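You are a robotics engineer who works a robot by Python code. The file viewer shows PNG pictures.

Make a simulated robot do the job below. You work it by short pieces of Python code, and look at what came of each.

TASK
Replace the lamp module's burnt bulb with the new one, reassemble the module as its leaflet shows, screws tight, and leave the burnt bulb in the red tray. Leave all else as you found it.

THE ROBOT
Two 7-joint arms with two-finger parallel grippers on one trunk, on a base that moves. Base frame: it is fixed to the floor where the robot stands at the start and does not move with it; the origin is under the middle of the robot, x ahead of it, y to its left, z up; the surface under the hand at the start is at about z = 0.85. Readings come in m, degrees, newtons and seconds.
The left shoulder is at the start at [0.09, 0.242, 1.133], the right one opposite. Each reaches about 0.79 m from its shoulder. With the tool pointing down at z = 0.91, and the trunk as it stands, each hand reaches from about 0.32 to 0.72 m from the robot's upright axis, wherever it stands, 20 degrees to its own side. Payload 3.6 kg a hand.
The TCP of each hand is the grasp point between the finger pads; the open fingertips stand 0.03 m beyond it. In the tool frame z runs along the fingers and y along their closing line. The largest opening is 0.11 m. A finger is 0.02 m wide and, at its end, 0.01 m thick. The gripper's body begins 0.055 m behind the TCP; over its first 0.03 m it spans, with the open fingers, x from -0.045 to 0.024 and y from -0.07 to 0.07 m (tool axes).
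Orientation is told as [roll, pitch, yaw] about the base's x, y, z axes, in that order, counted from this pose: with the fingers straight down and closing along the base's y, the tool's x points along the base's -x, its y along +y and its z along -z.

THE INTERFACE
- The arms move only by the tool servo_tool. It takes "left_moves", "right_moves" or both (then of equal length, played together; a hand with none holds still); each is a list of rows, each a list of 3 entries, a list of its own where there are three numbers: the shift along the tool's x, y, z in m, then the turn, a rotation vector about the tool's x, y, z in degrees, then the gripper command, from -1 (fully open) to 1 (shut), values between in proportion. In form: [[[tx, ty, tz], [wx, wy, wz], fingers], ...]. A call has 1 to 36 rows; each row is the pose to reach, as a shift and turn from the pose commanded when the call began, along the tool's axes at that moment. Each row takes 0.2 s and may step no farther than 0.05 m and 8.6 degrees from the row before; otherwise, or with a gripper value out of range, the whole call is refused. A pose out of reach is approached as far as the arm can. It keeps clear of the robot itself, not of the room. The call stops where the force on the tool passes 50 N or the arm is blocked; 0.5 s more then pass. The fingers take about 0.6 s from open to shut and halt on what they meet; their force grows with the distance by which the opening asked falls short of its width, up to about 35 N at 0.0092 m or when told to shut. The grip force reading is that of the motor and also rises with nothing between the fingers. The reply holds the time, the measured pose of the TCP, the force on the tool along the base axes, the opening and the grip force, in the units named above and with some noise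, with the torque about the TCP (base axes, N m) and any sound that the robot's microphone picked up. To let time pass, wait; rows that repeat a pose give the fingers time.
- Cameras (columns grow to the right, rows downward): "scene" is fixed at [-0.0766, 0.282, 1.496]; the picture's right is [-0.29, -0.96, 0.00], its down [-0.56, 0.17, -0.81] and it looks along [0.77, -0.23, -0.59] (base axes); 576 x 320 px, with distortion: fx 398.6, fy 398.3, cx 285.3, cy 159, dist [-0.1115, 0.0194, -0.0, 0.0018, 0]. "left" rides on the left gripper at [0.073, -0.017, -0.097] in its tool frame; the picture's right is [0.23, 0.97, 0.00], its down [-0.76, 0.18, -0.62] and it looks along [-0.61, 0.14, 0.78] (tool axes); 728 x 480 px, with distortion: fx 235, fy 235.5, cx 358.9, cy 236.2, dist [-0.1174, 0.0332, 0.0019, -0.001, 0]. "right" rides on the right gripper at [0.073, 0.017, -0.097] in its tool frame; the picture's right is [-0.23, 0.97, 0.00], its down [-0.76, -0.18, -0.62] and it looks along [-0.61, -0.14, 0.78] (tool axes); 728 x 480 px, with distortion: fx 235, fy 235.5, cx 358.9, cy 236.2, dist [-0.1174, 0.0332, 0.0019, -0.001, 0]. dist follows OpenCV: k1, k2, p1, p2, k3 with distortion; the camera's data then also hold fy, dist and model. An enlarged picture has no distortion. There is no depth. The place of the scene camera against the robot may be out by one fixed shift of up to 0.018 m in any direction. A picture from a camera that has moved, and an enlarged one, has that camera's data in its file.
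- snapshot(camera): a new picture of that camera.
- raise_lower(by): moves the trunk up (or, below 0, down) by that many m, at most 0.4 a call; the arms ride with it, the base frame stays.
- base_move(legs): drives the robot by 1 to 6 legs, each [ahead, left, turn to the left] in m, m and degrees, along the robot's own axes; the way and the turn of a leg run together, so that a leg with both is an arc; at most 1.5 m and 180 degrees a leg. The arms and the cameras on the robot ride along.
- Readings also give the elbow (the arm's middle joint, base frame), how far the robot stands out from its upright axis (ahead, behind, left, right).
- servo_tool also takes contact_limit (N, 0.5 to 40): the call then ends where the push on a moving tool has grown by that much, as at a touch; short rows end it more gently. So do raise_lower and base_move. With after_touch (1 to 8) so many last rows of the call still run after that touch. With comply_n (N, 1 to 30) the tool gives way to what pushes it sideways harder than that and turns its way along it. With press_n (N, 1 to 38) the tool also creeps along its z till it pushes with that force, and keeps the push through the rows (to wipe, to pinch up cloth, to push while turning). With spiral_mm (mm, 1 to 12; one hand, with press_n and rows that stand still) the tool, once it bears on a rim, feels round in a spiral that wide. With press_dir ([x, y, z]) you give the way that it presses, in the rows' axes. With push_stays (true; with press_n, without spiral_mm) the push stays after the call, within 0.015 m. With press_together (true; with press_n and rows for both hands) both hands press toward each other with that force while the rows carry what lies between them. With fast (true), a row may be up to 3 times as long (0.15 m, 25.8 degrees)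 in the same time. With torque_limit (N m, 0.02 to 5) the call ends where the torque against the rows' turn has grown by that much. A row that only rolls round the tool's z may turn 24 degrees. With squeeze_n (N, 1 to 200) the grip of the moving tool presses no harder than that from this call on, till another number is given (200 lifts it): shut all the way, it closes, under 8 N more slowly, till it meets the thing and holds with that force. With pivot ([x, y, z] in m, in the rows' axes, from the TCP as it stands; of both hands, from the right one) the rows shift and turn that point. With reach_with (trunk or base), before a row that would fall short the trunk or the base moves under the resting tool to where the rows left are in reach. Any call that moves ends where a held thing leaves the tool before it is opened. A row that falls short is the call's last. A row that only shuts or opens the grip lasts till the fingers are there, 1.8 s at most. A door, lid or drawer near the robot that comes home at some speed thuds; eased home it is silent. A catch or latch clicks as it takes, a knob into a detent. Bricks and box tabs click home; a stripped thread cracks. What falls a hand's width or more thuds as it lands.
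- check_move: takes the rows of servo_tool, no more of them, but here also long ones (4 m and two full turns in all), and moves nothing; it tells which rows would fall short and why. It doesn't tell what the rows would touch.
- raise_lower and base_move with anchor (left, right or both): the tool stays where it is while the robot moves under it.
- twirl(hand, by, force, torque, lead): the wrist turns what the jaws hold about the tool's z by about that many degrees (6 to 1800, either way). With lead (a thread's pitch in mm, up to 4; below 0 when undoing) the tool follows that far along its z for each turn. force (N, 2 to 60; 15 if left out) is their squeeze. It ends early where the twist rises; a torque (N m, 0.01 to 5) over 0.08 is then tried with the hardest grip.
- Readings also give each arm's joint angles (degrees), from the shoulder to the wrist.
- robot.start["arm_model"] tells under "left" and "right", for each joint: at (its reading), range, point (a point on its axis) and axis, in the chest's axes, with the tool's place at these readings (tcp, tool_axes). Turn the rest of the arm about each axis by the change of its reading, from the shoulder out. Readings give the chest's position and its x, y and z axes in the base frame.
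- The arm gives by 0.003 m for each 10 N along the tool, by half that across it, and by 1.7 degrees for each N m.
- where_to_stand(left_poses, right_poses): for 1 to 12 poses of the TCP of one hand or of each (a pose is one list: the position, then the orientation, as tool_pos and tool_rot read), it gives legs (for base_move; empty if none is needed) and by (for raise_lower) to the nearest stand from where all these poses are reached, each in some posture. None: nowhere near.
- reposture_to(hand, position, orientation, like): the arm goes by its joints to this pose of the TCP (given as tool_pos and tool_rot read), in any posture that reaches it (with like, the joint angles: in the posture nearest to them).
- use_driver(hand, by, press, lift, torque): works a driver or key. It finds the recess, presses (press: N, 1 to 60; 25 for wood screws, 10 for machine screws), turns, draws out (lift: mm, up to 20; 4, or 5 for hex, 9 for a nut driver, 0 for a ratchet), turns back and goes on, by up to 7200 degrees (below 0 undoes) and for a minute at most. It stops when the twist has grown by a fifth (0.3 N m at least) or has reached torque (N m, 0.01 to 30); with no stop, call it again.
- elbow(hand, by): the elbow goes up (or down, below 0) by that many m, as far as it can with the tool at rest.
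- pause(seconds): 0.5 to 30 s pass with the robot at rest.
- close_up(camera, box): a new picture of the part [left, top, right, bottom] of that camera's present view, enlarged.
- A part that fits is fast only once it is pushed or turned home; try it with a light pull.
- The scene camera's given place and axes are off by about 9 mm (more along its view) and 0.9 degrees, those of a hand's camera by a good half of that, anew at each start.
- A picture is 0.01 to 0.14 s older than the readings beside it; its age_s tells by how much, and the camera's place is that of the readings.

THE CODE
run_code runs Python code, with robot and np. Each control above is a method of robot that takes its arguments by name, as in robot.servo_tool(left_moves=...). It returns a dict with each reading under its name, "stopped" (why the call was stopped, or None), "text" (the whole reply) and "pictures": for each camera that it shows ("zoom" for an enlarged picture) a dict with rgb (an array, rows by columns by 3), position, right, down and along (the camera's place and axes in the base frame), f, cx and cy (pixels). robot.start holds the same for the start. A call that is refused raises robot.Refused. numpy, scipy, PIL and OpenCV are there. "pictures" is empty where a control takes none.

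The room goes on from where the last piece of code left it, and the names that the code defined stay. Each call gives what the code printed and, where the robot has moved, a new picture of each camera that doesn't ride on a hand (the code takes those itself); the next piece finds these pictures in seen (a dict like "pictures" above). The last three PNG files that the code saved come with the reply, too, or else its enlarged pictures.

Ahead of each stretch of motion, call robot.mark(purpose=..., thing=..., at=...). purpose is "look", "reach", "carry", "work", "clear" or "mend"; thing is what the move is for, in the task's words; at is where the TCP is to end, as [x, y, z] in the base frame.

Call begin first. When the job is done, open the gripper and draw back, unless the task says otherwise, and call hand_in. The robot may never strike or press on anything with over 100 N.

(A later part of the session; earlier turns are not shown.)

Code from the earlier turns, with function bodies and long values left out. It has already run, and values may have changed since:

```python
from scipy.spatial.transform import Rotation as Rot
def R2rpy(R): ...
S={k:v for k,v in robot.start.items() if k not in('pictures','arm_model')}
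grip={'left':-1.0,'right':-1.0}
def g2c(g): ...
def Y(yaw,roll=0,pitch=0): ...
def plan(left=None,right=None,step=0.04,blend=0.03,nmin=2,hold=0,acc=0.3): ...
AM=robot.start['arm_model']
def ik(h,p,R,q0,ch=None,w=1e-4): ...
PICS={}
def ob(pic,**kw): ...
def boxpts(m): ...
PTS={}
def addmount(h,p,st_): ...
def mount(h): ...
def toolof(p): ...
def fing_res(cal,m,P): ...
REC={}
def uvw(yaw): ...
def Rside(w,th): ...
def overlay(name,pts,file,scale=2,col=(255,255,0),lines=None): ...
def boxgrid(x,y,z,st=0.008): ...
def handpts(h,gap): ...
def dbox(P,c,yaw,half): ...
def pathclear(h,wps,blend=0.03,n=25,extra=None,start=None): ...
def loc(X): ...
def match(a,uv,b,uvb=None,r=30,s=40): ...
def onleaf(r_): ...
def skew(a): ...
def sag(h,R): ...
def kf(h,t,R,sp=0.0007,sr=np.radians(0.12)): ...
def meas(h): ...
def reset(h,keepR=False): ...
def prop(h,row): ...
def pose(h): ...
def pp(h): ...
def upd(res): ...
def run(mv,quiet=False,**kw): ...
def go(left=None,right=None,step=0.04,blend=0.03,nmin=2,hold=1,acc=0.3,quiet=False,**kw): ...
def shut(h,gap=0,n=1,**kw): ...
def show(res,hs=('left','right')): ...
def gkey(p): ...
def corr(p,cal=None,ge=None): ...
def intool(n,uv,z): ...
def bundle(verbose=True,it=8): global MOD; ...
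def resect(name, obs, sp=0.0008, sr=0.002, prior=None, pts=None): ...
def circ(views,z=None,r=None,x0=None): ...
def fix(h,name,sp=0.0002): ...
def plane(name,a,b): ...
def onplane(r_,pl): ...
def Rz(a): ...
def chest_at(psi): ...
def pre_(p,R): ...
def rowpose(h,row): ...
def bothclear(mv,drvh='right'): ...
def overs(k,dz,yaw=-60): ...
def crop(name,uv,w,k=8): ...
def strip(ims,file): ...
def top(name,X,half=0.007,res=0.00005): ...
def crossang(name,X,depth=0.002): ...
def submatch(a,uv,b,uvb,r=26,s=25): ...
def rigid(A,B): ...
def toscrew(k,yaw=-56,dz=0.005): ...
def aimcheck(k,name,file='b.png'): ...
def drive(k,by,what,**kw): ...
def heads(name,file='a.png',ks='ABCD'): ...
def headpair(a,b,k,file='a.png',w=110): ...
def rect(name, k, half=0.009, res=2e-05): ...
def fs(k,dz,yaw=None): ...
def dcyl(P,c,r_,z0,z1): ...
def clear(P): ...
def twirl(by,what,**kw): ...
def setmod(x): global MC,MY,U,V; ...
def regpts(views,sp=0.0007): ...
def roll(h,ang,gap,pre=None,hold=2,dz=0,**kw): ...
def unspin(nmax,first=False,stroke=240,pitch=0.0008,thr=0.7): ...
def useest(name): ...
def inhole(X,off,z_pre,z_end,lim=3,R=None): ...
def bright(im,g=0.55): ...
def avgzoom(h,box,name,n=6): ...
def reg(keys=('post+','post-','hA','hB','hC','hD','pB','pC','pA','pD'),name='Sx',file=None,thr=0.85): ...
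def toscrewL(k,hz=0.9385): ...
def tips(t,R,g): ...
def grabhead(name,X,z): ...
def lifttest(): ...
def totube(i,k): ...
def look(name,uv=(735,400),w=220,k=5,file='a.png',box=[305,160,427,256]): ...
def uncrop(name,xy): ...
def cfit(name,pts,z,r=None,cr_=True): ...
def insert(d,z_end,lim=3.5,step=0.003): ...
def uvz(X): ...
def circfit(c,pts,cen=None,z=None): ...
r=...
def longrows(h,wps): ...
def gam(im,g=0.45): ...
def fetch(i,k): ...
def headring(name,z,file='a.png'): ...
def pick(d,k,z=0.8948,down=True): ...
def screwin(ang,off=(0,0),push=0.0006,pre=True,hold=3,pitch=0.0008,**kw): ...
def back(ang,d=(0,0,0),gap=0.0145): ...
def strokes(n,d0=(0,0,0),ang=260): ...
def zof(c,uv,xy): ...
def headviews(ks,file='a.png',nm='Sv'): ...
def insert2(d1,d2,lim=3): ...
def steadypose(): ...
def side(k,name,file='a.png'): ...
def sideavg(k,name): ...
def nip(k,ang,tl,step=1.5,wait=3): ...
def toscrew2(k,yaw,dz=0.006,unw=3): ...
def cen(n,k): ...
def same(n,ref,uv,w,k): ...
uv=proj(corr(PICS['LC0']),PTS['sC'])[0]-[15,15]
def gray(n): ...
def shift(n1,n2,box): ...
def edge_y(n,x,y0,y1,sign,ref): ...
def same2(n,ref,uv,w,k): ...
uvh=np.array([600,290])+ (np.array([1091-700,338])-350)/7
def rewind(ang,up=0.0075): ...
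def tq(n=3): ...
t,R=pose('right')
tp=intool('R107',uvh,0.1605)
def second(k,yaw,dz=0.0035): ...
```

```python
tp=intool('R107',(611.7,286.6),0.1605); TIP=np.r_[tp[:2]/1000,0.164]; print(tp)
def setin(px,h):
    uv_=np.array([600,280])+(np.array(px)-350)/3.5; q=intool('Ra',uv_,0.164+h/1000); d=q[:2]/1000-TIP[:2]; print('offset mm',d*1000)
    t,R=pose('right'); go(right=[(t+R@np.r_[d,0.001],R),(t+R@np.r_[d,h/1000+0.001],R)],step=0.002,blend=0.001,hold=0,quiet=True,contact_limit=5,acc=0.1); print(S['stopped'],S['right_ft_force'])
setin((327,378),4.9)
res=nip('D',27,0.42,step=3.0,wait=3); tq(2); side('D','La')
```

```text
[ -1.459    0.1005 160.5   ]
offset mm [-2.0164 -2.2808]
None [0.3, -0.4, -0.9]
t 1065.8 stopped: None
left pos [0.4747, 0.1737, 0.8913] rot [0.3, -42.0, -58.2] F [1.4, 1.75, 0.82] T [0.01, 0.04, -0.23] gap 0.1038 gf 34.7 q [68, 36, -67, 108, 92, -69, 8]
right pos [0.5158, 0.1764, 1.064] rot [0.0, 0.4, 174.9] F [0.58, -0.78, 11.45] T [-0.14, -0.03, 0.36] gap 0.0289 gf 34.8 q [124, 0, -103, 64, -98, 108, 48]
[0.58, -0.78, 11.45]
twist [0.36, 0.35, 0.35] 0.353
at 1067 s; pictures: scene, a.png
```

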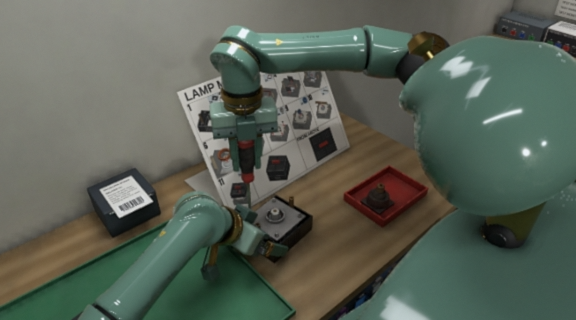

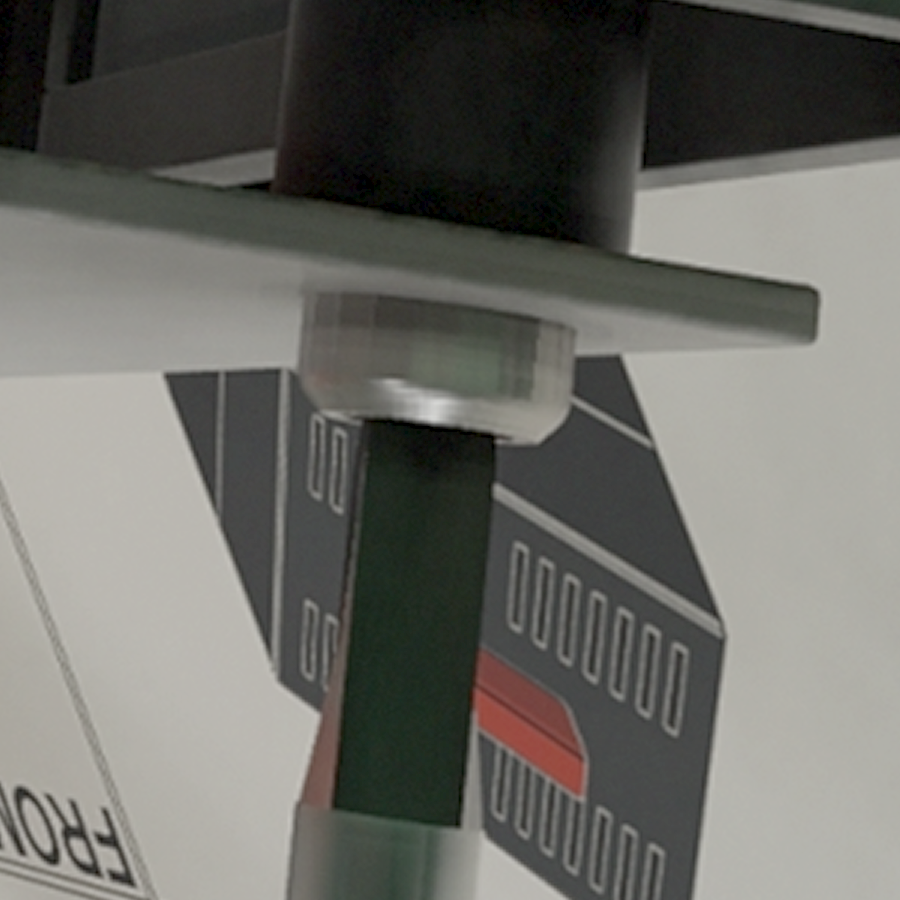

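```python
pp('left');pp('right')
print({k:v for k,v in REC.items()})
```

```text
left est [0.474  0.1735 0.8905] [  0.13 -41.95 -57.64] sd [0.25 0.25 0.25]
right est [0.5153 0.1754 1.0605] [  0.01   0.4  174.83] sd [0.49 0.49 0.49]
{'cover_in': (array([0.5038, 0.1228, 0.9689]), array([[-0.5493,  0.8356, -0.0027],
       [ 0.8356,  0.5493,  0.0003],
       [ 0.0017, -0.0021, -1.    ]])), 'cover_out': (array([0.3169, 0.5039, 0.934 ]), array([[-0.551 ,  0.8345, -0.0009],
       [ 0.8345,  0.551 , -0.0045],
       [-0.0033, -0.0032, -1.    ]])), 'bar_in': (array([0.5038, 0.1247, 0.9519]), array([[-0.5453,  0.8382, -0.0008],
       [ 0.8382,  0.5453,  0.0016],
       [ 0.0018,  0.0002, -1.    ]])), 'bar_out': (array([0.3164, 0.5042, 0.9483]), array([[-0.5489,  0.8359, -0.004 ],
       [ 0.8359,  0.5489, -0.0039],
       [-0.0011, -0.0054, -1.    ]])), 'sleeve_in': (array([0.5037, 0.1249, 0.9399]), array([[-0.5478,  0.8366,  0.0004],
       [ 0.8366,  0.5478, -0.0006],
       [-0.0007, -0.    , -1.    ]])), 'sleeve_out': (array([0.4621, 0.3948, 0.8923]), array([[-0.5439,  0.8391, -0.0014],
       [ 0.8391,  0.5439, -0.0017],
       [-0.0007, -0.0021, -1.    ]])), 'drv_in': (array([0.4395, 0.5604, 0.8855]), array([[-0.5268,  0.85  , -0.0014],
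       [ 0.85  ,  0.5268, -0.0003],
       [ 0.0005, -0.0014, -1.    ]])), 'hand_R': (array([ 0.4365, -0.0275,  1.0906]), array([[-1.    ,  0.0021,  0.0074],
       [ 0.0065,  0.7399,  0.6726],
       [-0.004 ,  0.6727, -0.7399]])), 'hand_L': (array([0.438 , 0.0181, 1.0694]), array([[ 0.0016,  1.    , -0.0007],
       [ 0.7078, -0.0016, -0.7064],
       [-0.7064,  0.0007, -0.7078]])), 'steady': (array([0.4728, 0.1714, 0.8904]), array([[-0.4053,  0.8379,  0.3656],
       [ 0.6225,  0.5458, -0.5609],
       [-0.6695,  0.0002, -0.7428]])), 'screw_free': (array([0.453 , 0.1357, 0.9328]), array([[-0.7195, -0.6945, -0.0011],
       [-0.6945,  0.7195, -0.0015],
       [ 0.0018, -0.0003, -1.    ]])), 'tube0': (array([0.2031, 0.4716, 0.893 ]), array([[-0.3921,  0.9199, -0.0009],
       [ 0.9199,  0.3921, -0.0024],
       [-0.0019, -0.0018, -1.    ]])), 'tube1': (array([0.1889, 0.5037, 0.8938]), array([[-0.3899,  0.9209, -0.0004],
       [ 0.9209,  0.3899,  0.0009],
       [ 0.001 , -0.    , -1.    ]])), 'tube2': (array([0.1746, 0.5371, 0.8948]), array([[-0.3958,  0.9184, -0.0003],
       [ 0.9184,  0.3958,  0.0008],
       [ 0.0008,  0.0001, -1.    ]])), 'tube3': (array([0.1598, 0.5696, 0.8936]), array([[-0.3906,  0.9206,  0.0002],
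       [ 0.9206,  0.3906, -0.0039],
       [-0.0037, -0.0014, -1.    ]])), 'plate_in': (array([0.5046, 0.1251, 0.9311]), array([[-0.6491,  0.7607,  0.0004],
       [ 0.7607,  0.6491,  0.0002],
       [-0.0001,  0.0004, -1.    ]])), 'plate_mod': (array([0.5048, 0.1259]), np.float64(-50.494690119786455)), 'plate_out': (array([0.3849, 0.2797, 0.8857]), array([[-0.6482,  0.7614,  0.0013],
       [ 0.7614,  0.6482, -0.0004],
       [-0.0011,  0.0008, -1.    ]])), 'ring_in': (array([0.5052, 0.1264, 0.9208]), array([[-0.6383,  0.7698,  0.0015],
       [ 0.7698,  0.6383, -0.0003],
       [-0.0012,  0.0009, -1.    ]])), 'ring_mod': (array([0.5047, 0.1259]), np.float64(-50.30164748218625)), 'ring_out': (array([0.3898, 0.3848, 0.8841]), array([[-0.6381,  0.77  ,  0.0011],
       [ 0.77  ,  0.6381,  0.    ],
       [-0.0006,  0.0009, -1.    ]])), 'bulb_in': (array([0.5052, 0.1262, 0.9329]), array([[-0.637 ,  0.7709,  0.0007],
       [ 0.7709,  0.637 ,  0.0002],
       [-0.0002,  0.0007, -1.    ]])), 'bulb_mod': (array([0.505 , 0.1261]), np.float64(-50.54539009634253)), 'newbulb': (array([0.5532, 0.3298, 0.9247]), array([[-0.7387,  0.674 , -0.0018],
       [ 0.674 ,  0.7387,  0.0003],
       [ 0.0015, -0.001 , -1.    ]])), 'pickC': (array([0.2028, 0.4692, 0.8944]), array([[-0.3913,  0.9203,  0.0012],
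       [ 0.9203,  0.3913, -0.0006],
       [-0.001 ,  0.0009, -1.    ]])), 'pickA': (array([0.1746, 0.5366, 0.8949]), array([[-0.3935,  0.9193, -0.0003],
       [ 0.9193,  0.3935, -0.0015],
       [-0.0013, -0.0009, -1.    ]])), 'pickD': (array([0.1886, 0.5036, 0.8949]), array([[-0.3932,  0.9195,  0.0001],
       [ 0.9195,  0.3932, -0.0018],
       [-0.0017, -0.0006, -1.    ]])), 'pickB': (array([0.1586, 0.5698, 0.8954]), array([[-0.3948,  0.9188,  0.0026],
       [ 0.9188,  0.3948,  0.0004],
       [-0.0006,  0.0026, -1.    ]])), 'steady2': (array([0.474 , 0.1735, 0.8905]), array([[-0.3981,  0.8439,  0.3597],
       [ 0.6283,  0.5365, -0.5634],
       [-0.6684,  0.0017, -0.7438]]))}
at 1067 s; pictures: none, as the robot has not moved
```

```python
res=nip('D',15,0.12,step=3,wait=1); tq(2)
```

```text
t 1069.0 stopped: None
left pos [0.4746, 0.1737, 0.8913] rot [0.3, -42.0, -58.2] F [1.3, 2.25, 0.41] T [0.02, -0.01, -0.21] gap 0.1038 gf 35.0 q [68, 36, -67, 108, 92, -69, 8]
right pos [0.5153, 0.1759, 1.064] rot [-0.1, 0.4, 159.8] F [0.54, -1.29, 11.41] T [-0.21, -0.05, 0.36] gap 0.0289 gf 34.8 q [124, 0, -103, 65, -99, 108, 63]
[0.54, -1.29, 11.41]
twist [0.36, 0.34, 0.35] 0.35
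at 1070 s; pictures: scene
```

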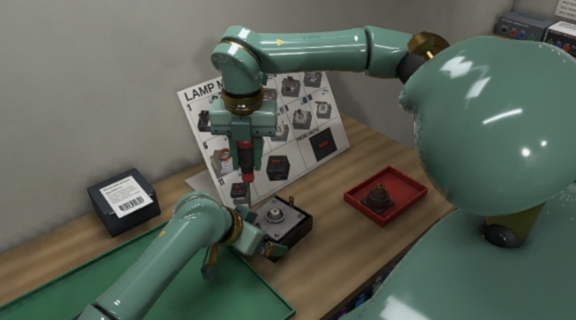

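```python
T=[];TL=[]
for i in range(8):
    r=upd(robot.snapshot(camera='right')); T.append(r['right_torque'][2]); TL.append(r['left_torque'][2])
print(T,np.mean(T),TL,np.mean(TL)); print(r['text'][:900])
```

```text
Traceback (most recent call last):
  File "code219", line 3, in <module>
    r=upd(robot.snapshot(camera='right')); T.append(r['right_torque'][2]); TL.append(r['left_torque'][2])
                                                    ~^^^^^^^^^^^^^^^^
KeyError: 'right_torque'
at 1070 s; pictures: none, as the robot has not moved
```

```python
print(r.keys())
r=upd(robot.pause(seconds=1.0)); print(r['text']); 
```

```text
dict_keys(['stopped', 'text', 'taken', 'pictures'])
time: 1071.0
left_tool_pos: [0.4746, 0.1737, 0.8913]
left_tool_rot: [0.3, -42.0, -58.2]
left_ft_force: [1.0, 2.0, 0.8]
left_mean force: [0.93, 1.64, 0.34]
left_torque: [-0.03, 0.07, -0.26]
left_finger_gap: 0.1038
left_grip_force: 35.2
left_joint angles: [68.5, 35.9, -66.8, 108.1, 91.9, -68.7, 7.7]
left_elbow: [0.1996, 0.4776, 0.9951]
right_tool_pos: [0.5153, 0.1759, 1.064]
right_tool_rot: [-0.1, 0.4, 159.7]
right_ft_force: [0.2, -1.5, 10.6]
right_mean force: [0.43, -1.36, 9.92]
right_torque: [-0.21, -0.05, 0.35]
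right_finger_gap: 0.0289
right_grip_force: 35.1
right_joint angles: [124.1, 0.5, -102.8, 64.7, -99.2, 107.9, 63.3]
right_elbow: [0.4282, -0.101, 1.2468]
trunk travel left (down, up): [-0.248, 0.515]
robot x, y, heading: [0.0018, 0.0045, 16.3]
stands out: [0.615, 0.294, 0.474, 0.3]
chest position: [0.0685, 0.0198, 1.135]
chest axes: [[0.941, 0.2747, -0.1977], [-0.2802, 0.9599, -0.0001], [0.1897, 0.0555, 0.9803]]
at 1071 s; pictures: scene
```

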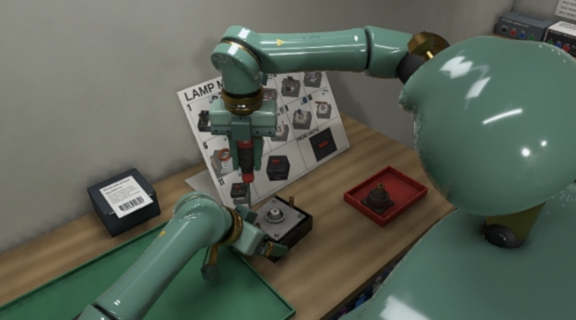

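```python
old=gam(crop('Ra',(600,280),100,7),0.55)
avgzoom('right',[303,116,425,196],'Rb',5); useest('Rb'); a=gam(crop('Rb',(600,280),100,7),0.55)
strip([old,a],'a.png')
oldL=PICS['La']
b=side('D','Lb',None).resize((700,700)); b.save('b.png')
from PIL import Image
Image.fromarray(robot.snapshot(camera='right')['pictures']['right']['rgb']).resize((1456,960)).save('c.png')
```

```text
at 1071 s; pictures: a.png, b.png, c.png
```

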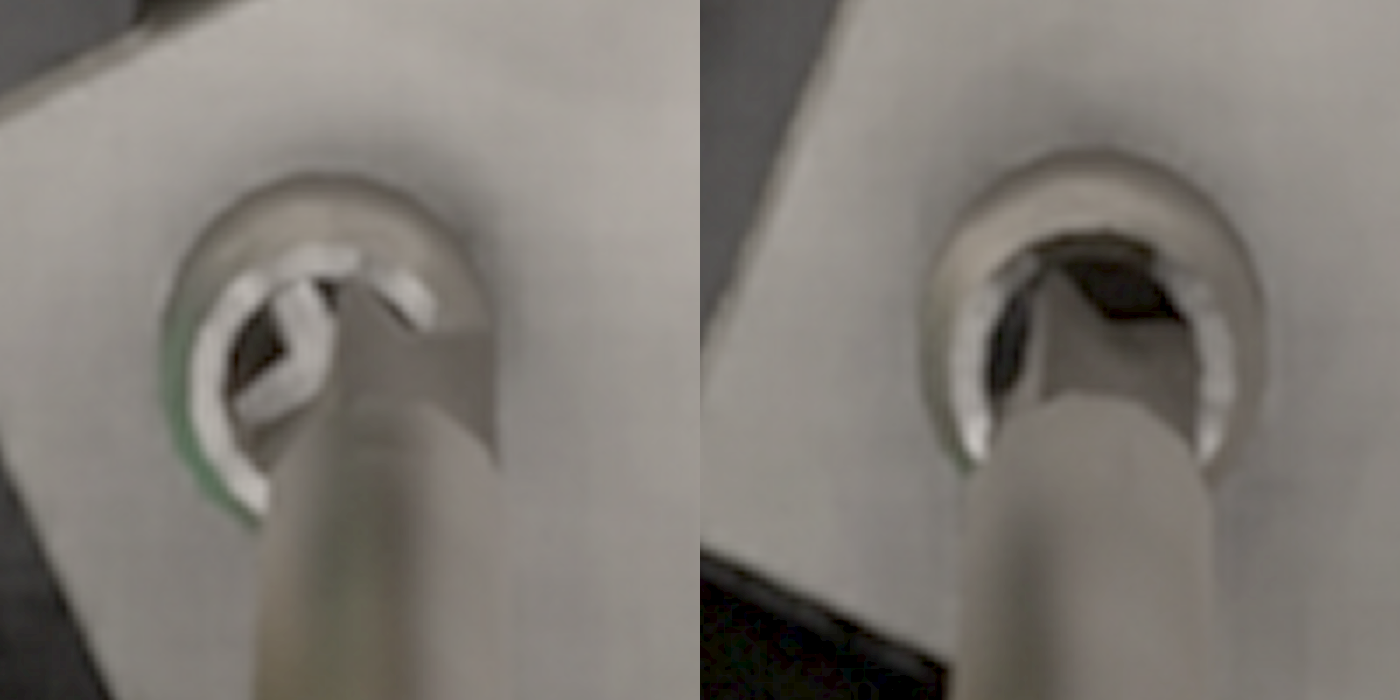

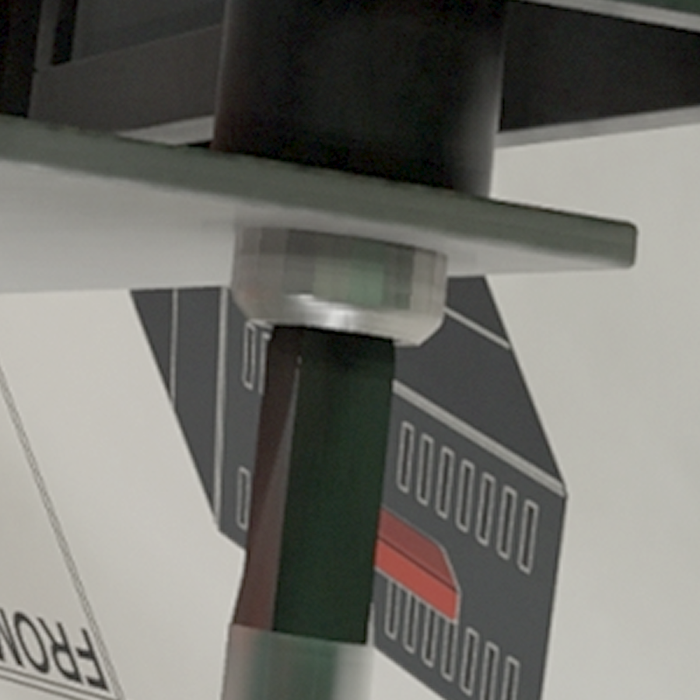

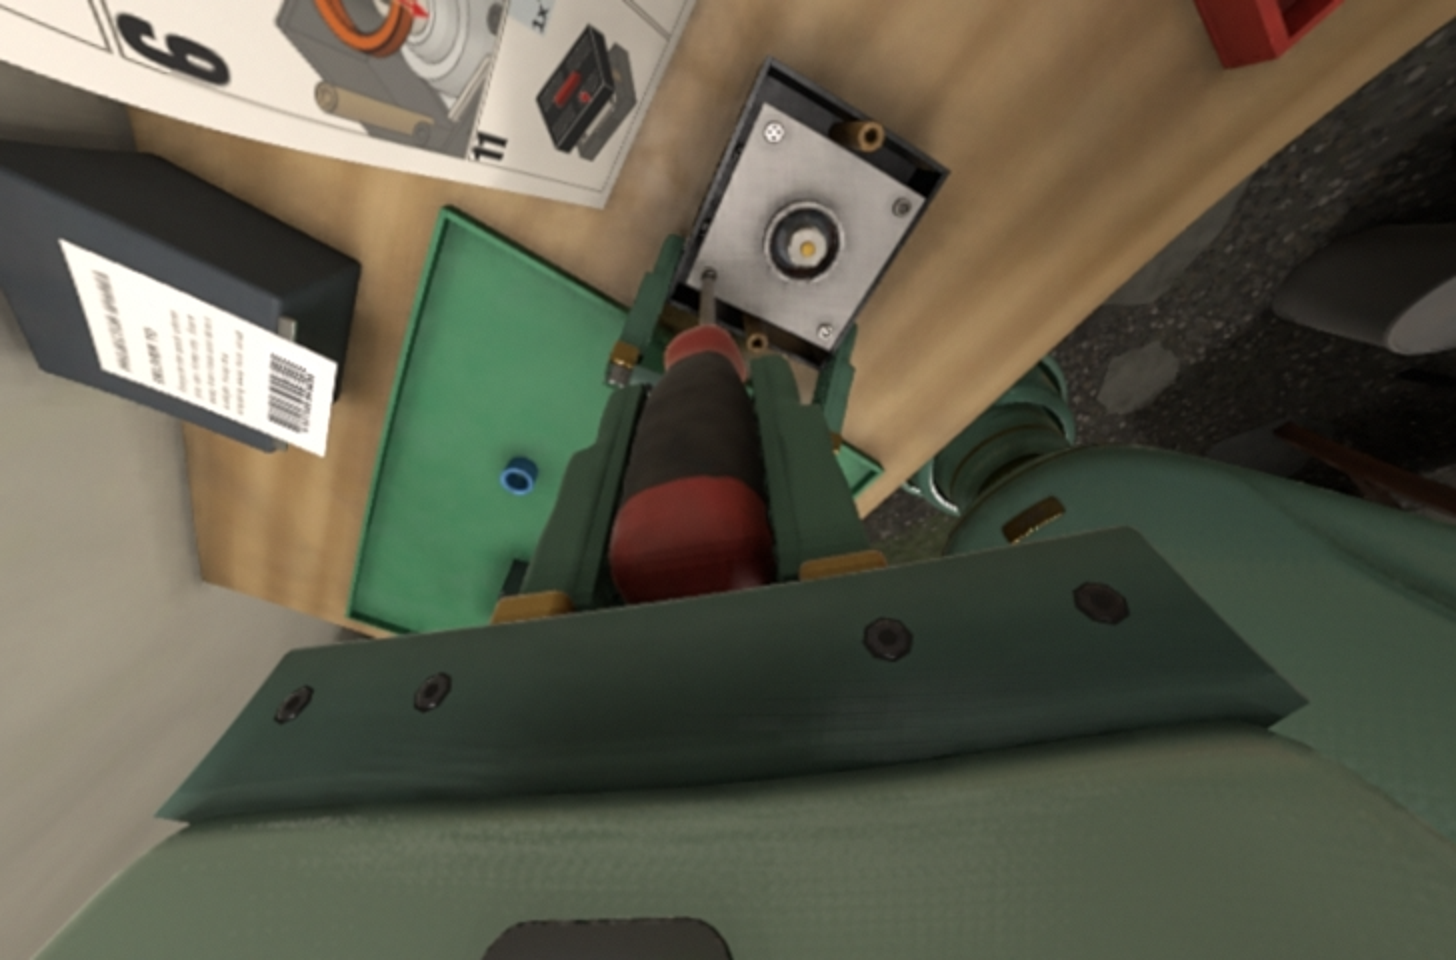

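```python
print({k:PTS['s'+k] for k in 'ABCD'})
second('A',-181.4)
```

```text
{'A': array([0.5541, 0.1157, 0.9034]), 'B': array([0.4933, 0.0773, 0.9034]), 'C': array([0.4551, 0.1381, 0.9033]), 'D': array([0.5157, 0.1764, 0.9033])}
right est [0.5551 0.1149 1.071 ] [  0.04  -0.09 177.94] sd [0.39 0.39 0.39]
at 1073 s; pictures: scene, a.png
```

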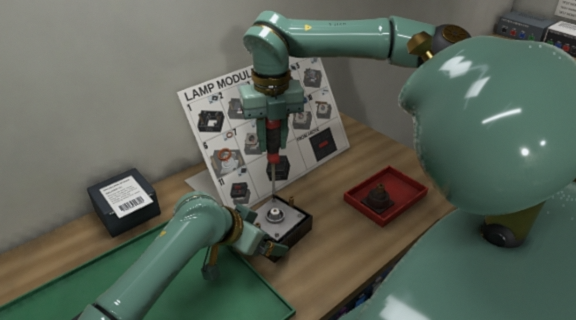

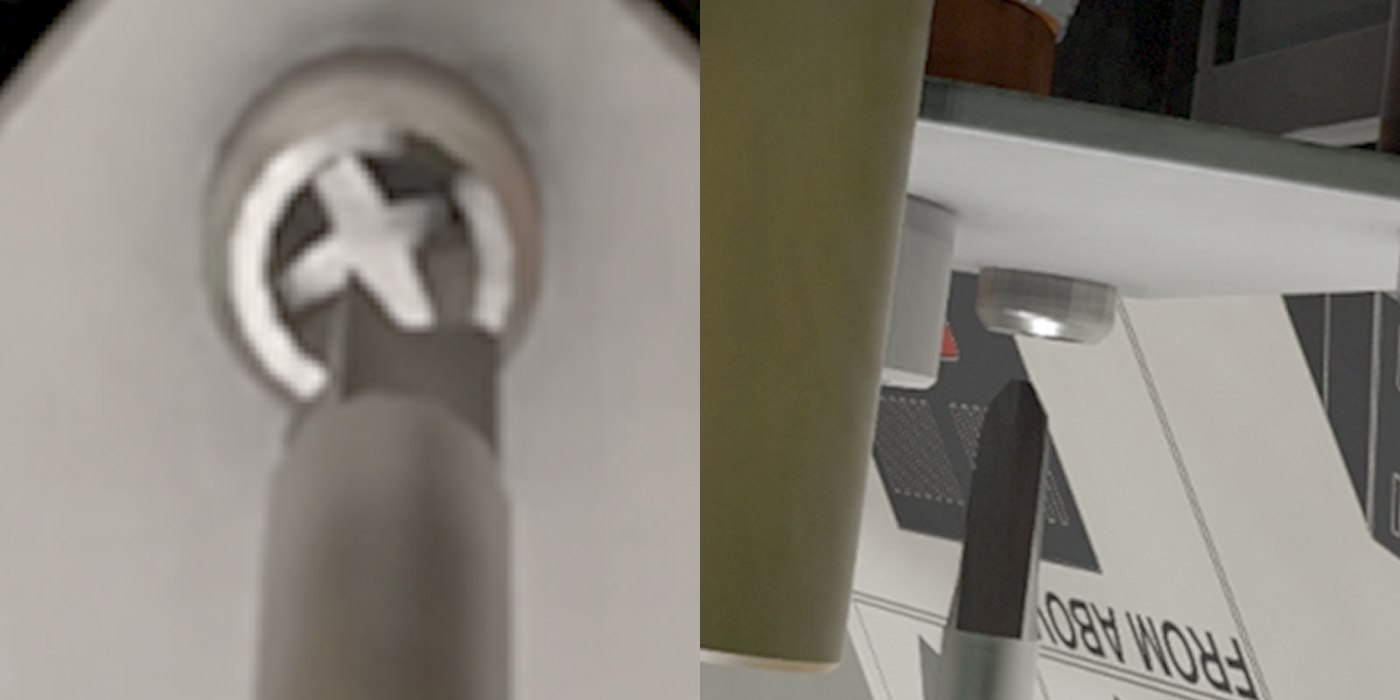

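```python
setin((371,261),2.9)
b=side('A','Lb',None).resize((700,700)); avgzoom('right',[303,116,425,196],'Rb',3); useest('Rb'); a=gam(crop('Rb',(600,280),100,7),0.55); strip([a,b],'a.png')
```

```text
offset mm [ 1.1067 -0.3068]
None [-0.4, -1.0, 0.0]
at 1074 s; pictures: scene, a.png
```

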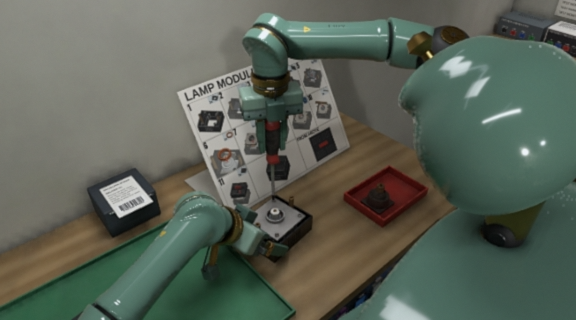

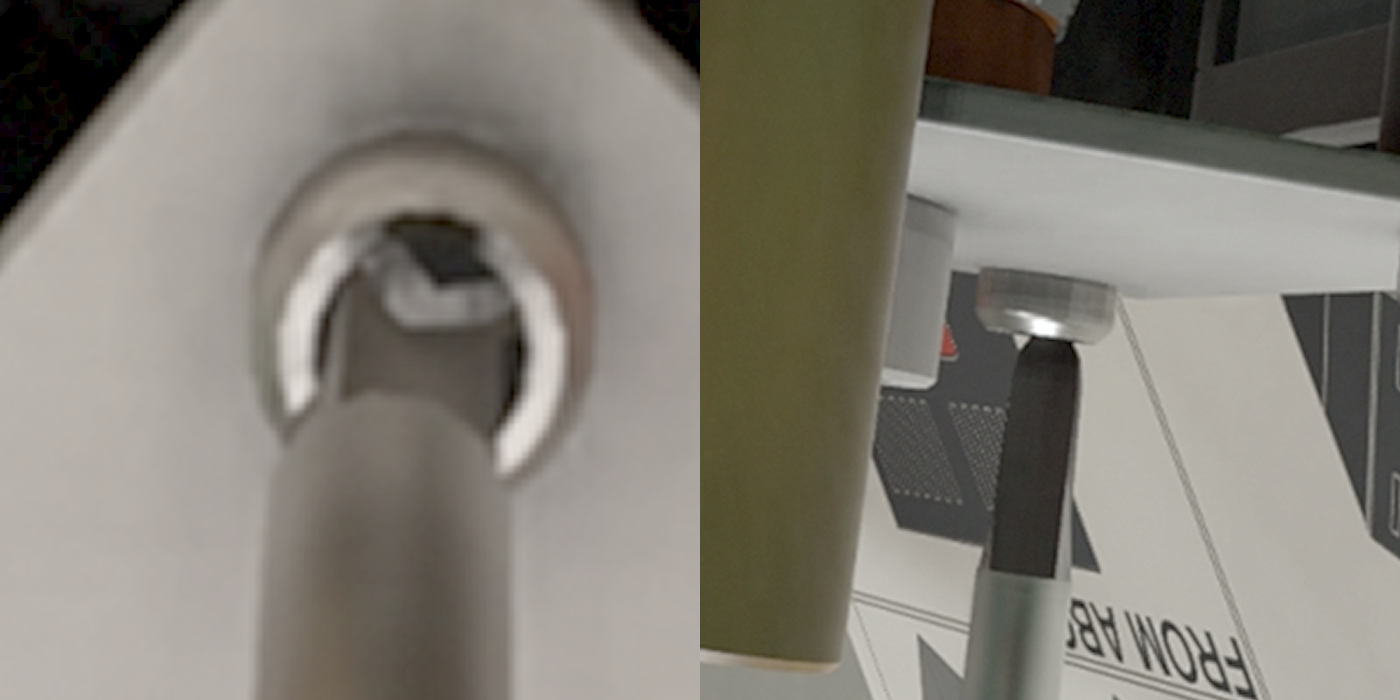

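```python
res=nip('A',33,0.45,step=3,wait=3); tq(2)
b=side('A','Lb',None).resize((700,700)); avgzoom('right',[303,116,425,196],'Rb',3); useest('Rb'); a=gam(crop('Rb',(600,280),100,7),0.55); strip([a,b],'a.png')
```

```text
t 1078.1 stopped: None
left pos [0.474, 0.1733, 0.891] rot [0.3, -42.2, -58.1] F [1.02, 2.11, 0.26] T [-0.05, -0.1, 0.04] gap 0.1038 gf 35.5 q [68, 36, -67, 108, 92, -68, 8]
right pos [0.556, 0.1148, 1.063] rot [0.2, -0.1, 145.6] F [-0.08, -1.82, 11.29] T [-0.21, 0.1, 0.41] gap 0.0289 gf 35.3 q [124, 10, -105, 68, -100, 108, 71]
[-0.08, -1.82, 11.29]
twist [0.41, 0.4, 0.34] 0.383
at 1079 s; pictures: scene, a.png
```

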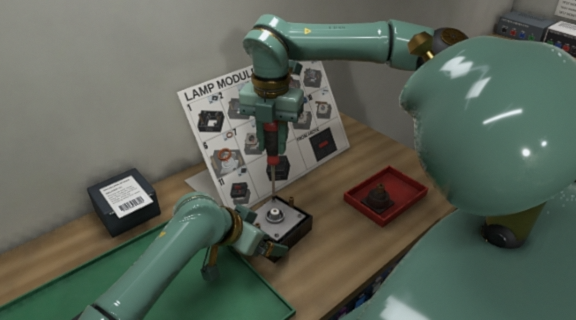

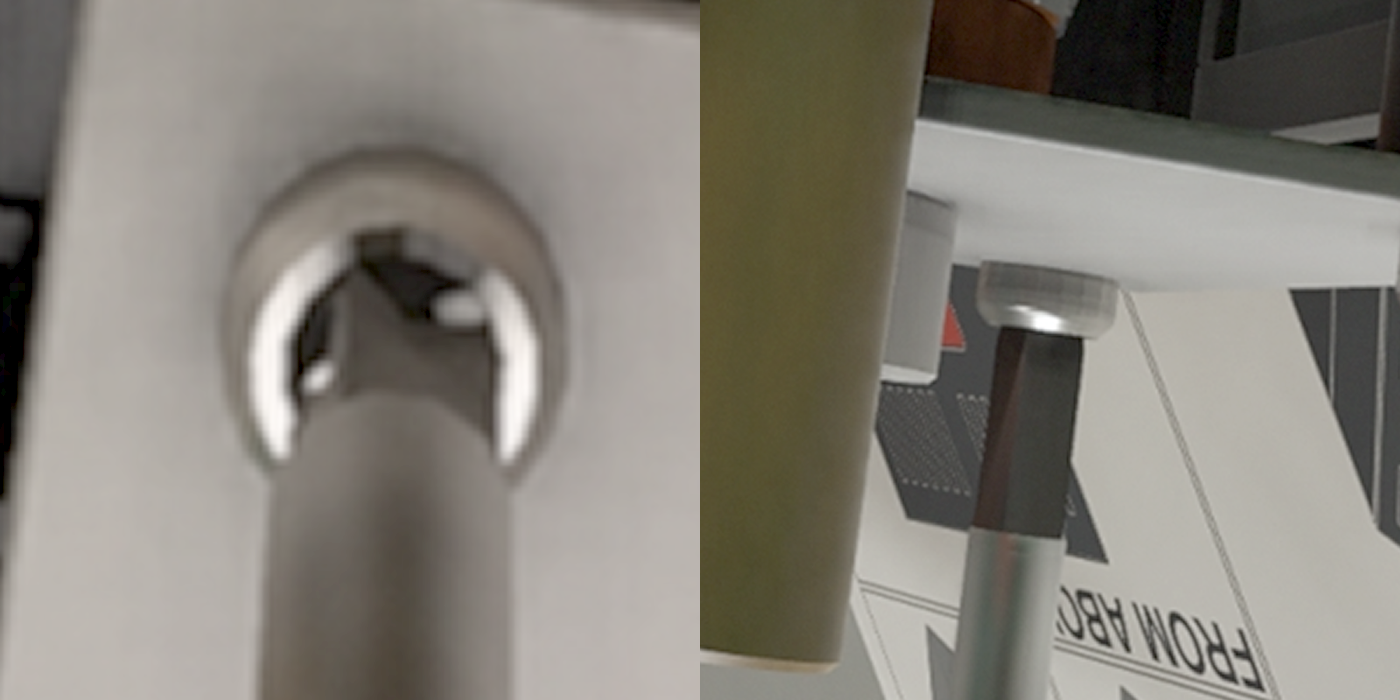

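```python
second('B',-143)
```

```text
right est [0.4941 0.0787 1.071 ] [  -0.04    0.18 -143.61] sd [0.4 0.4 0.4]
at 1083 s; pictures: scene, a.png
```

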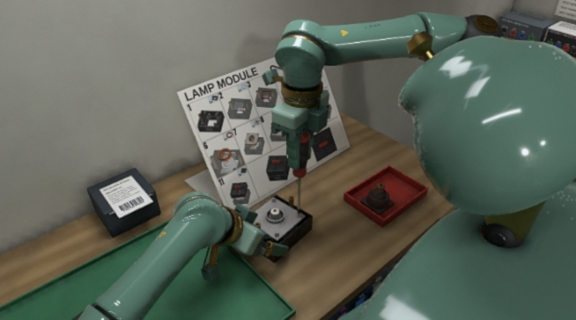

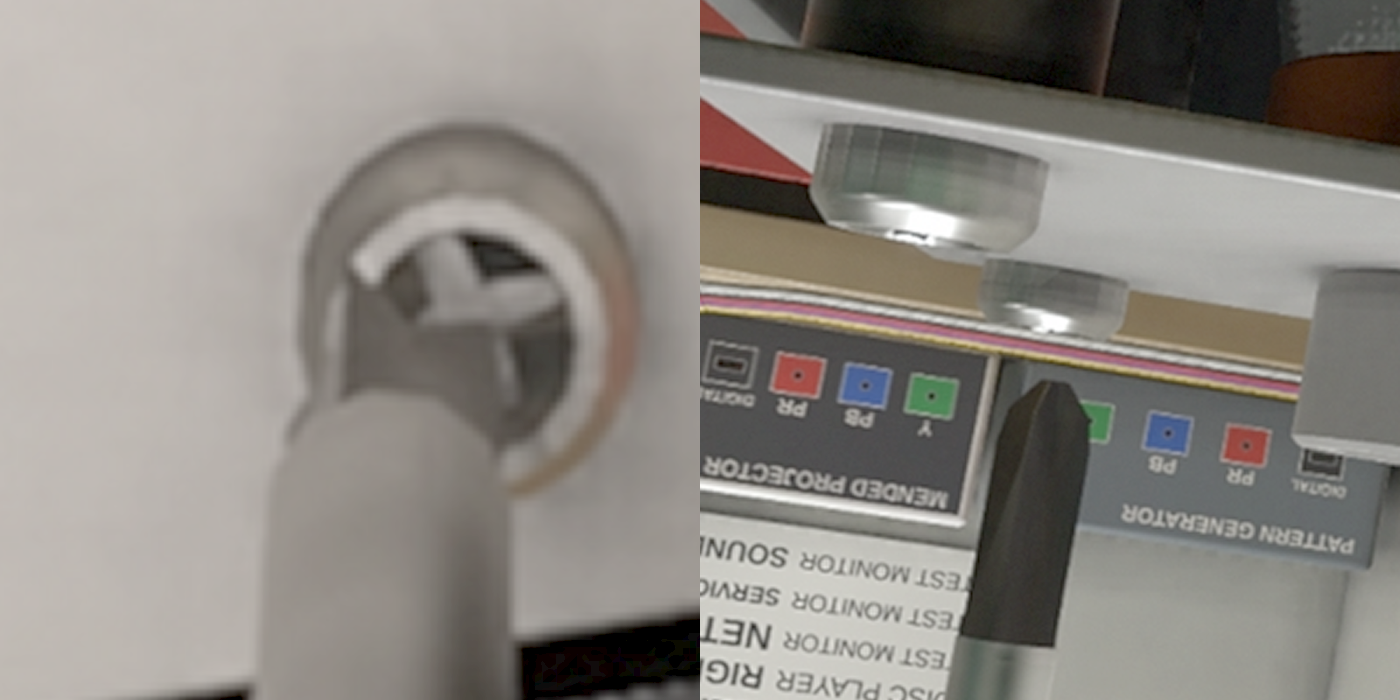

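```python
setin((467,332),2.9)
b=side('B','Lb',None).resize((700,700)); avgzoom('right',[303,116,425,196],'Rb',3); useest('Rb'); a=gam(crop('Rb',(600,280),100,7),0.55); strip([a,b],'a.png')
```

```text
offset mm [-1.1799  1.7342]
None [0.2, 0.4, -0.8]
at 1084 s; pictures: scene, a.png
```

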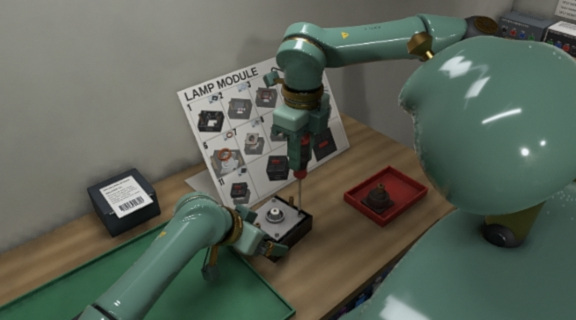

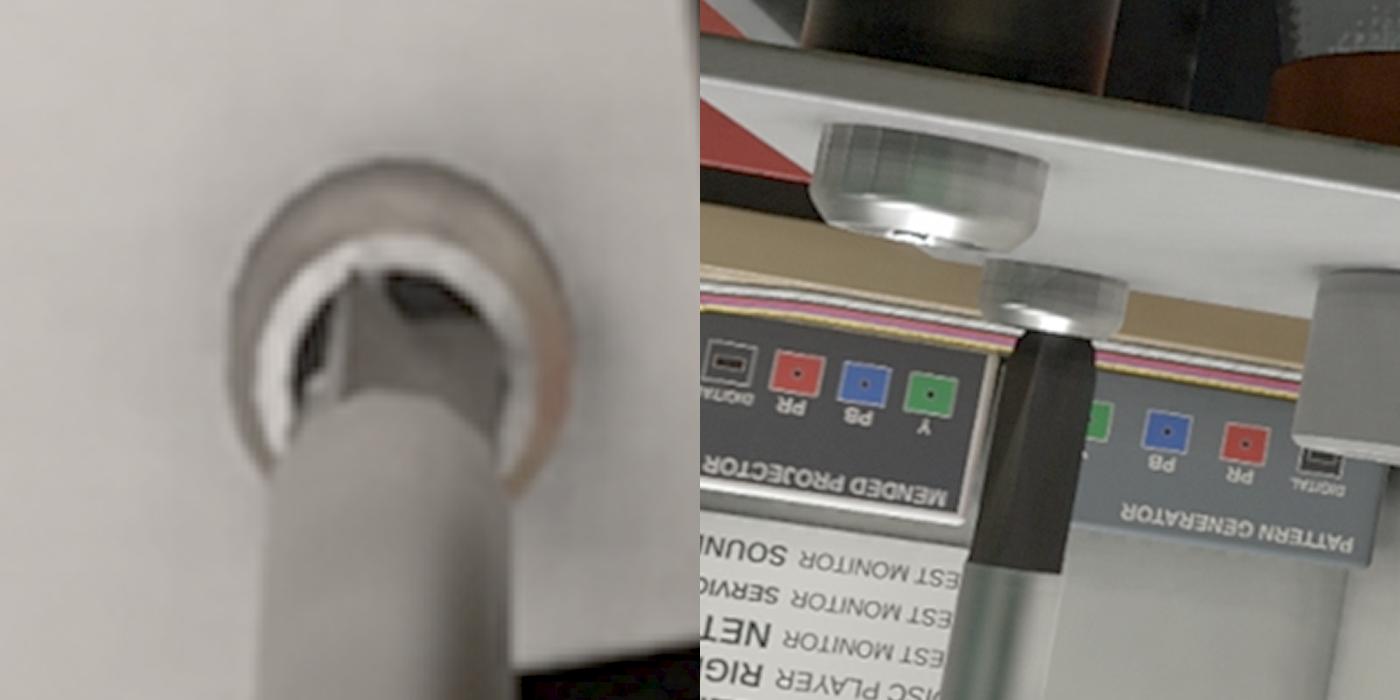

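```python
res=nip('B',51,0.45,step=3,wait=3); tq(2)
b=side('B','Lb',None).resize((700,700)); avgzoom('right',[303,116,425,196],'Rb',3); useest('Rb'); a=gam(crop('Rb',(600,280),100,7),0.55); strip([a,b],'a.png')
```

```text
t 1089.1 stopped: None
left pos [0.4745, 0.173, 0.891] rot [0.2, -42.2, -57.9] F [2.37, 1.56, 0.96] T [-0.13, 0.03, -0.19] gap 0.1038 gf 35.4 q [68, 36, -67, 108, 92, -68, 8]
right pos [0.4951, 0.0766, 1.0633] rot [0.2, 0.2, 166.0] F [-0.48, -1.87, 10.87] T [-0.3, 0.03, 0.43] gap 0.0289 gf 34.9 q [127, 20, -101, 92, -100, 106, 65]
[-0.48, -1.87, 10.87]
twist [0.43, 0.36, 0.36] 0.383
at 1090 s; pictures: scene, a.png
```

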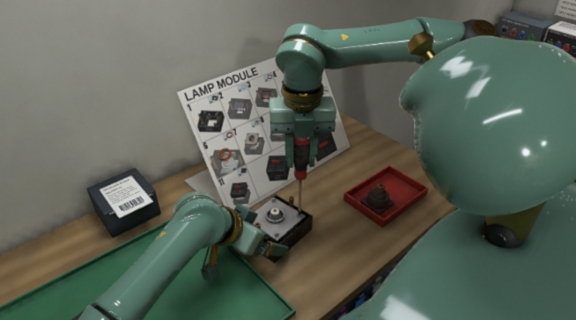

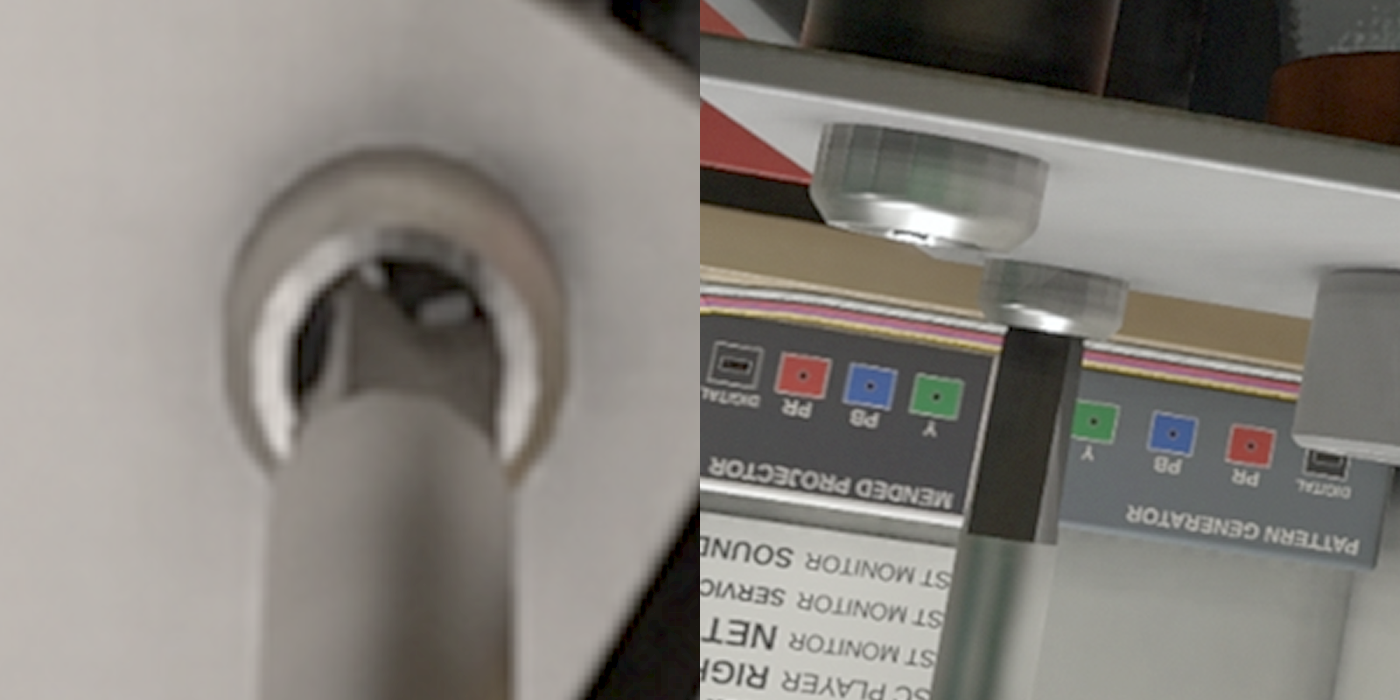

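```python
import linecache
keys=sorted([k for k in linecache.cache if k.startswith('code')],key=lambda s:int(s[4:]) if s[4:].isdigit() else 0)
print(keys[:3],keys[-3:])
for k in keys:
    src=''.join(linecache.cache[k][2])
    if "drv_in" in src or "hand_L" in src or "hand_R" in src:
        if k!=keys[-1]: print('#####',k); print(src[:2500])
```

```text
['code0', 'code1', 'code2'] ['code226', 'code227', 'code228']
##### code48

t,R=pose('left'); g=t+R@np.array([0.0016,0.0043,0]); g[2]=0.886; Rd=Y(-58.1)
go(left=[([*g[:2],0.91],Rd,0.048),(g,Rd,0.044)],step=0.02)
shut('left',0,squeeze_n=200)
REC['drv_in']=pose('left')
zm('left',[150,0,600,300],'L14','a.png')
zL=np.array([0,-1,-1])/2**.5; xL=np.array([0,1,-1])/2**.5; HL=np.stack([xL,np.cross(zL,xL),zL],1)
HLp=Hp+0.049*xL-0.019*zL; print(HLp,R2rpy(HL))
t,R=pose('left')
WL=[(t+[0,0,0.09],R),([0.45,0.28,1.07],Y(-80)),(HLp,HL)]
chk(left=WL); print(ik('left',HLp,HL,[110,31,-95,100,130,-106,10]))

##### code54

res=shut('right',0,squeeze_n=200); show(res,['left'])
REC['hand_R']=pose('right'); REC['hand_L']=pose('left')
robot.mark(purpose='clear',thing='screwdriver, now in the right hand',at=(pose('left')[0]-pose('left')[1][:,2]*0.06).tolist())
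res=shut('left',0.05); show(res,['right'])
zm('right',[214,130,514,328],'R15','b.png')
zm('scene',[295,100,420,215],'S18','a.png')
at 1090 s; pictures: none, as the robot has not moved
```

```python
reset('right'); reset('left')
tR0,RR0=REC['hand_R']; tL0,RL0=REC['hand_L']
RRf=RR0@Rz(180)
Lrel=(RRf.T@(tL0-tR0),RRf.T@RL0); print(Lrel)
for dl in(16.3,24,32):
  for pR in([0.45,0.03,1.09],[0.44,0.07,1.09]):
    RH=Rz(dl)@RRf; pR=np.array(pR); pL=pR+RH@Lrel[0]; RLh=RH@Lrel[1]
    qr,e=ik('right',pR,RH,S['right_joint angles']); ql,e2=ik('left',pL,RLh,S['left_joint angles']); ql2,e3=ik('left',pL-0.06*RLh[:,2],RLh,S['left_joint angles'])
    print(dl,pR,qr.round(0),round(e,4),'|',ql.round(0),round(e2,4),ql2.round(0),round(e3,4))
print(AM['right']['range'],AM['left']['range'])
```

```text
(array([ 0.0011, -0.0195,  0.0464]), array([[-0.0058,  1.    ,  0.0011],
       [-0.0486, -0.0014,  0.9988],
       [ 0.9988,  0.0058,  0.0486]]))
16.3 [0.45 0.03 1.09] [114.  53. -87. 117. -78.  70.  43.] 0.0 | [ 90.  23. -64. 110. 116. -82.  17.] 0.0 [ 90.  27. -54. 111. 125. -92.  20.] 0.0
16.3 [0.44 0.07 1.09] [119.  46. -92. 116. -76.  64.  49.] 0.0 | [ 86.  29. -58. 113. 120. -87.  16.] 0.0 [ 88.  34. -51. 114. 130. -94.  17.] 0.0
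24 [0.45 0.03 1.09] [114.  51. -87. 113. -74.  75.  31.] 0.0 | [ 90.  24. -64. 115. 108. -81.  30.] 0.0 [ 90.  28. -55. 118. 118. -91.  32.] 0.0
24 [0.44 0.07 1.09] [116.  44. -89. 112. -74.  70.  37.] 0.0 | [ 87.  30. -59. 119. 112. -85.  27.] 0.0 [ 87.  34. -50. 120. 123. -94.  29.] 0.0
32 [0.45 0.03 1.09] [112.  49. -85. 109. -73.  82.  20.] 0.0 | [ 90.  23. -64. 120. 101. -84.  44.] 0.0 [ 91.  27. -55. 123. 112. -93.  46.] 0.0
32 [0.44 0.07 1.09] [117.  42. -92. 108. -68.  74.  24.] 0.0 | [ 86.  29. -58. 124. 105. -88.  41.] 0.0 [ 87.  34. -49. 126. 117. -96.  43.] 0.0
[[-66.0, 170.0], [-23.0, 147.0], [-147.0, 147.0], [2.0, 144.0], [-164.0, 164.0], [-164.0, 164.0], [-172.0, 172.0]] [[-66.0, 170.0], [-23.0, 147.0], [-147.0, 147.0], [2.0, 144.0], [-164.0, 164.0], [-164.0, 164.0], [-172.0, 172.0]]
at 1090 s; pictures: none, as the robot has not moved
```

```python
RH=Rz(20)@RRf; pR=np.array([0.45,0.03,1.09]); pL=pR+RH@Lrel[0]; RLh=RH@Lrel[1]
tr,Rr=pose('right'); tl,Rl=pose('left'); R1=Rr@Rz(-4)
Rmid=R1@Rot.from_rotvec(0.3*Rot.from_matrix(R1.T@RH).as_rotvec()).as_matrix()
WR=[(tr+[0,0,0.015],R1),(tr+[0,0,0.035],R1),([0.47,0.04,1.11],Rmid),(pR,RH)]
WL=[(tl-0.065*Rl[:,2],Rl,0.11),(tl-0.13*Rl[:,2]+[0,0,0.03],Rl,0.09),(pL-0.065*RLh[:,2],RLh,0.055)]
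g0=grip['left']; grip['left']=g2c(0.11)
mv=plan(left=WL,right=WR,step=0.035,blend=0.025); print(robot.check_move(**mv)['text']); bothclear(mv); grip['left']=g0
print(pL,R2rpy(RLh),R2rpy(RH))
```

```text
every row is in reach
0 0.076 {'left': np.float64(0.002), 'right': np.float64(0.004)}
1 0.083 {'left': np.float64(0.002), 'right': np.float64(0.012)}
2 0.096 {'left': np.float64(0.003), 'right': np.float64(0.03)}
3 0.105 {'left': np.float64(0.027), 'right': np.float64(0.04)}
4 0.114 {'left': np.float64(0.059), 'right': np.float64(0.048)}
5 0.125 {'left': np.float64(0.084), 'right': np.float64(0.055)}
6 0.126 {'left': np.float64(0.102), 'right': np.float64(0.057)}
7 0.108 {'left': np.float64(0.103), 'right': np.float64(0.059)}
8 0.088 {'left': np.float64(0.112), 'right': np.float64(0.062)}
9 0.072 {'left': np.float64(0.129), 'right': np.float64(0.066)}
10 0.051 {'left': np.float64(0.147), 'right': np.float64(0.071)}
11 0.039 {'left': np.float64(0.162), 'right': np.float64(0.075)}
12 0.035 {'left': np.float64(0.169), 'right': np.float64(0.077)}
13 0.034 {'left': np.float64(0.171), 'right': np.float64(0.078)}
[0.4358 0.0733 1.0688] [  0.0538 -44.9433 -70.1303] [ -42.2739    0.2308 -160.3727]
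at 1090 s; pictures: scene
```

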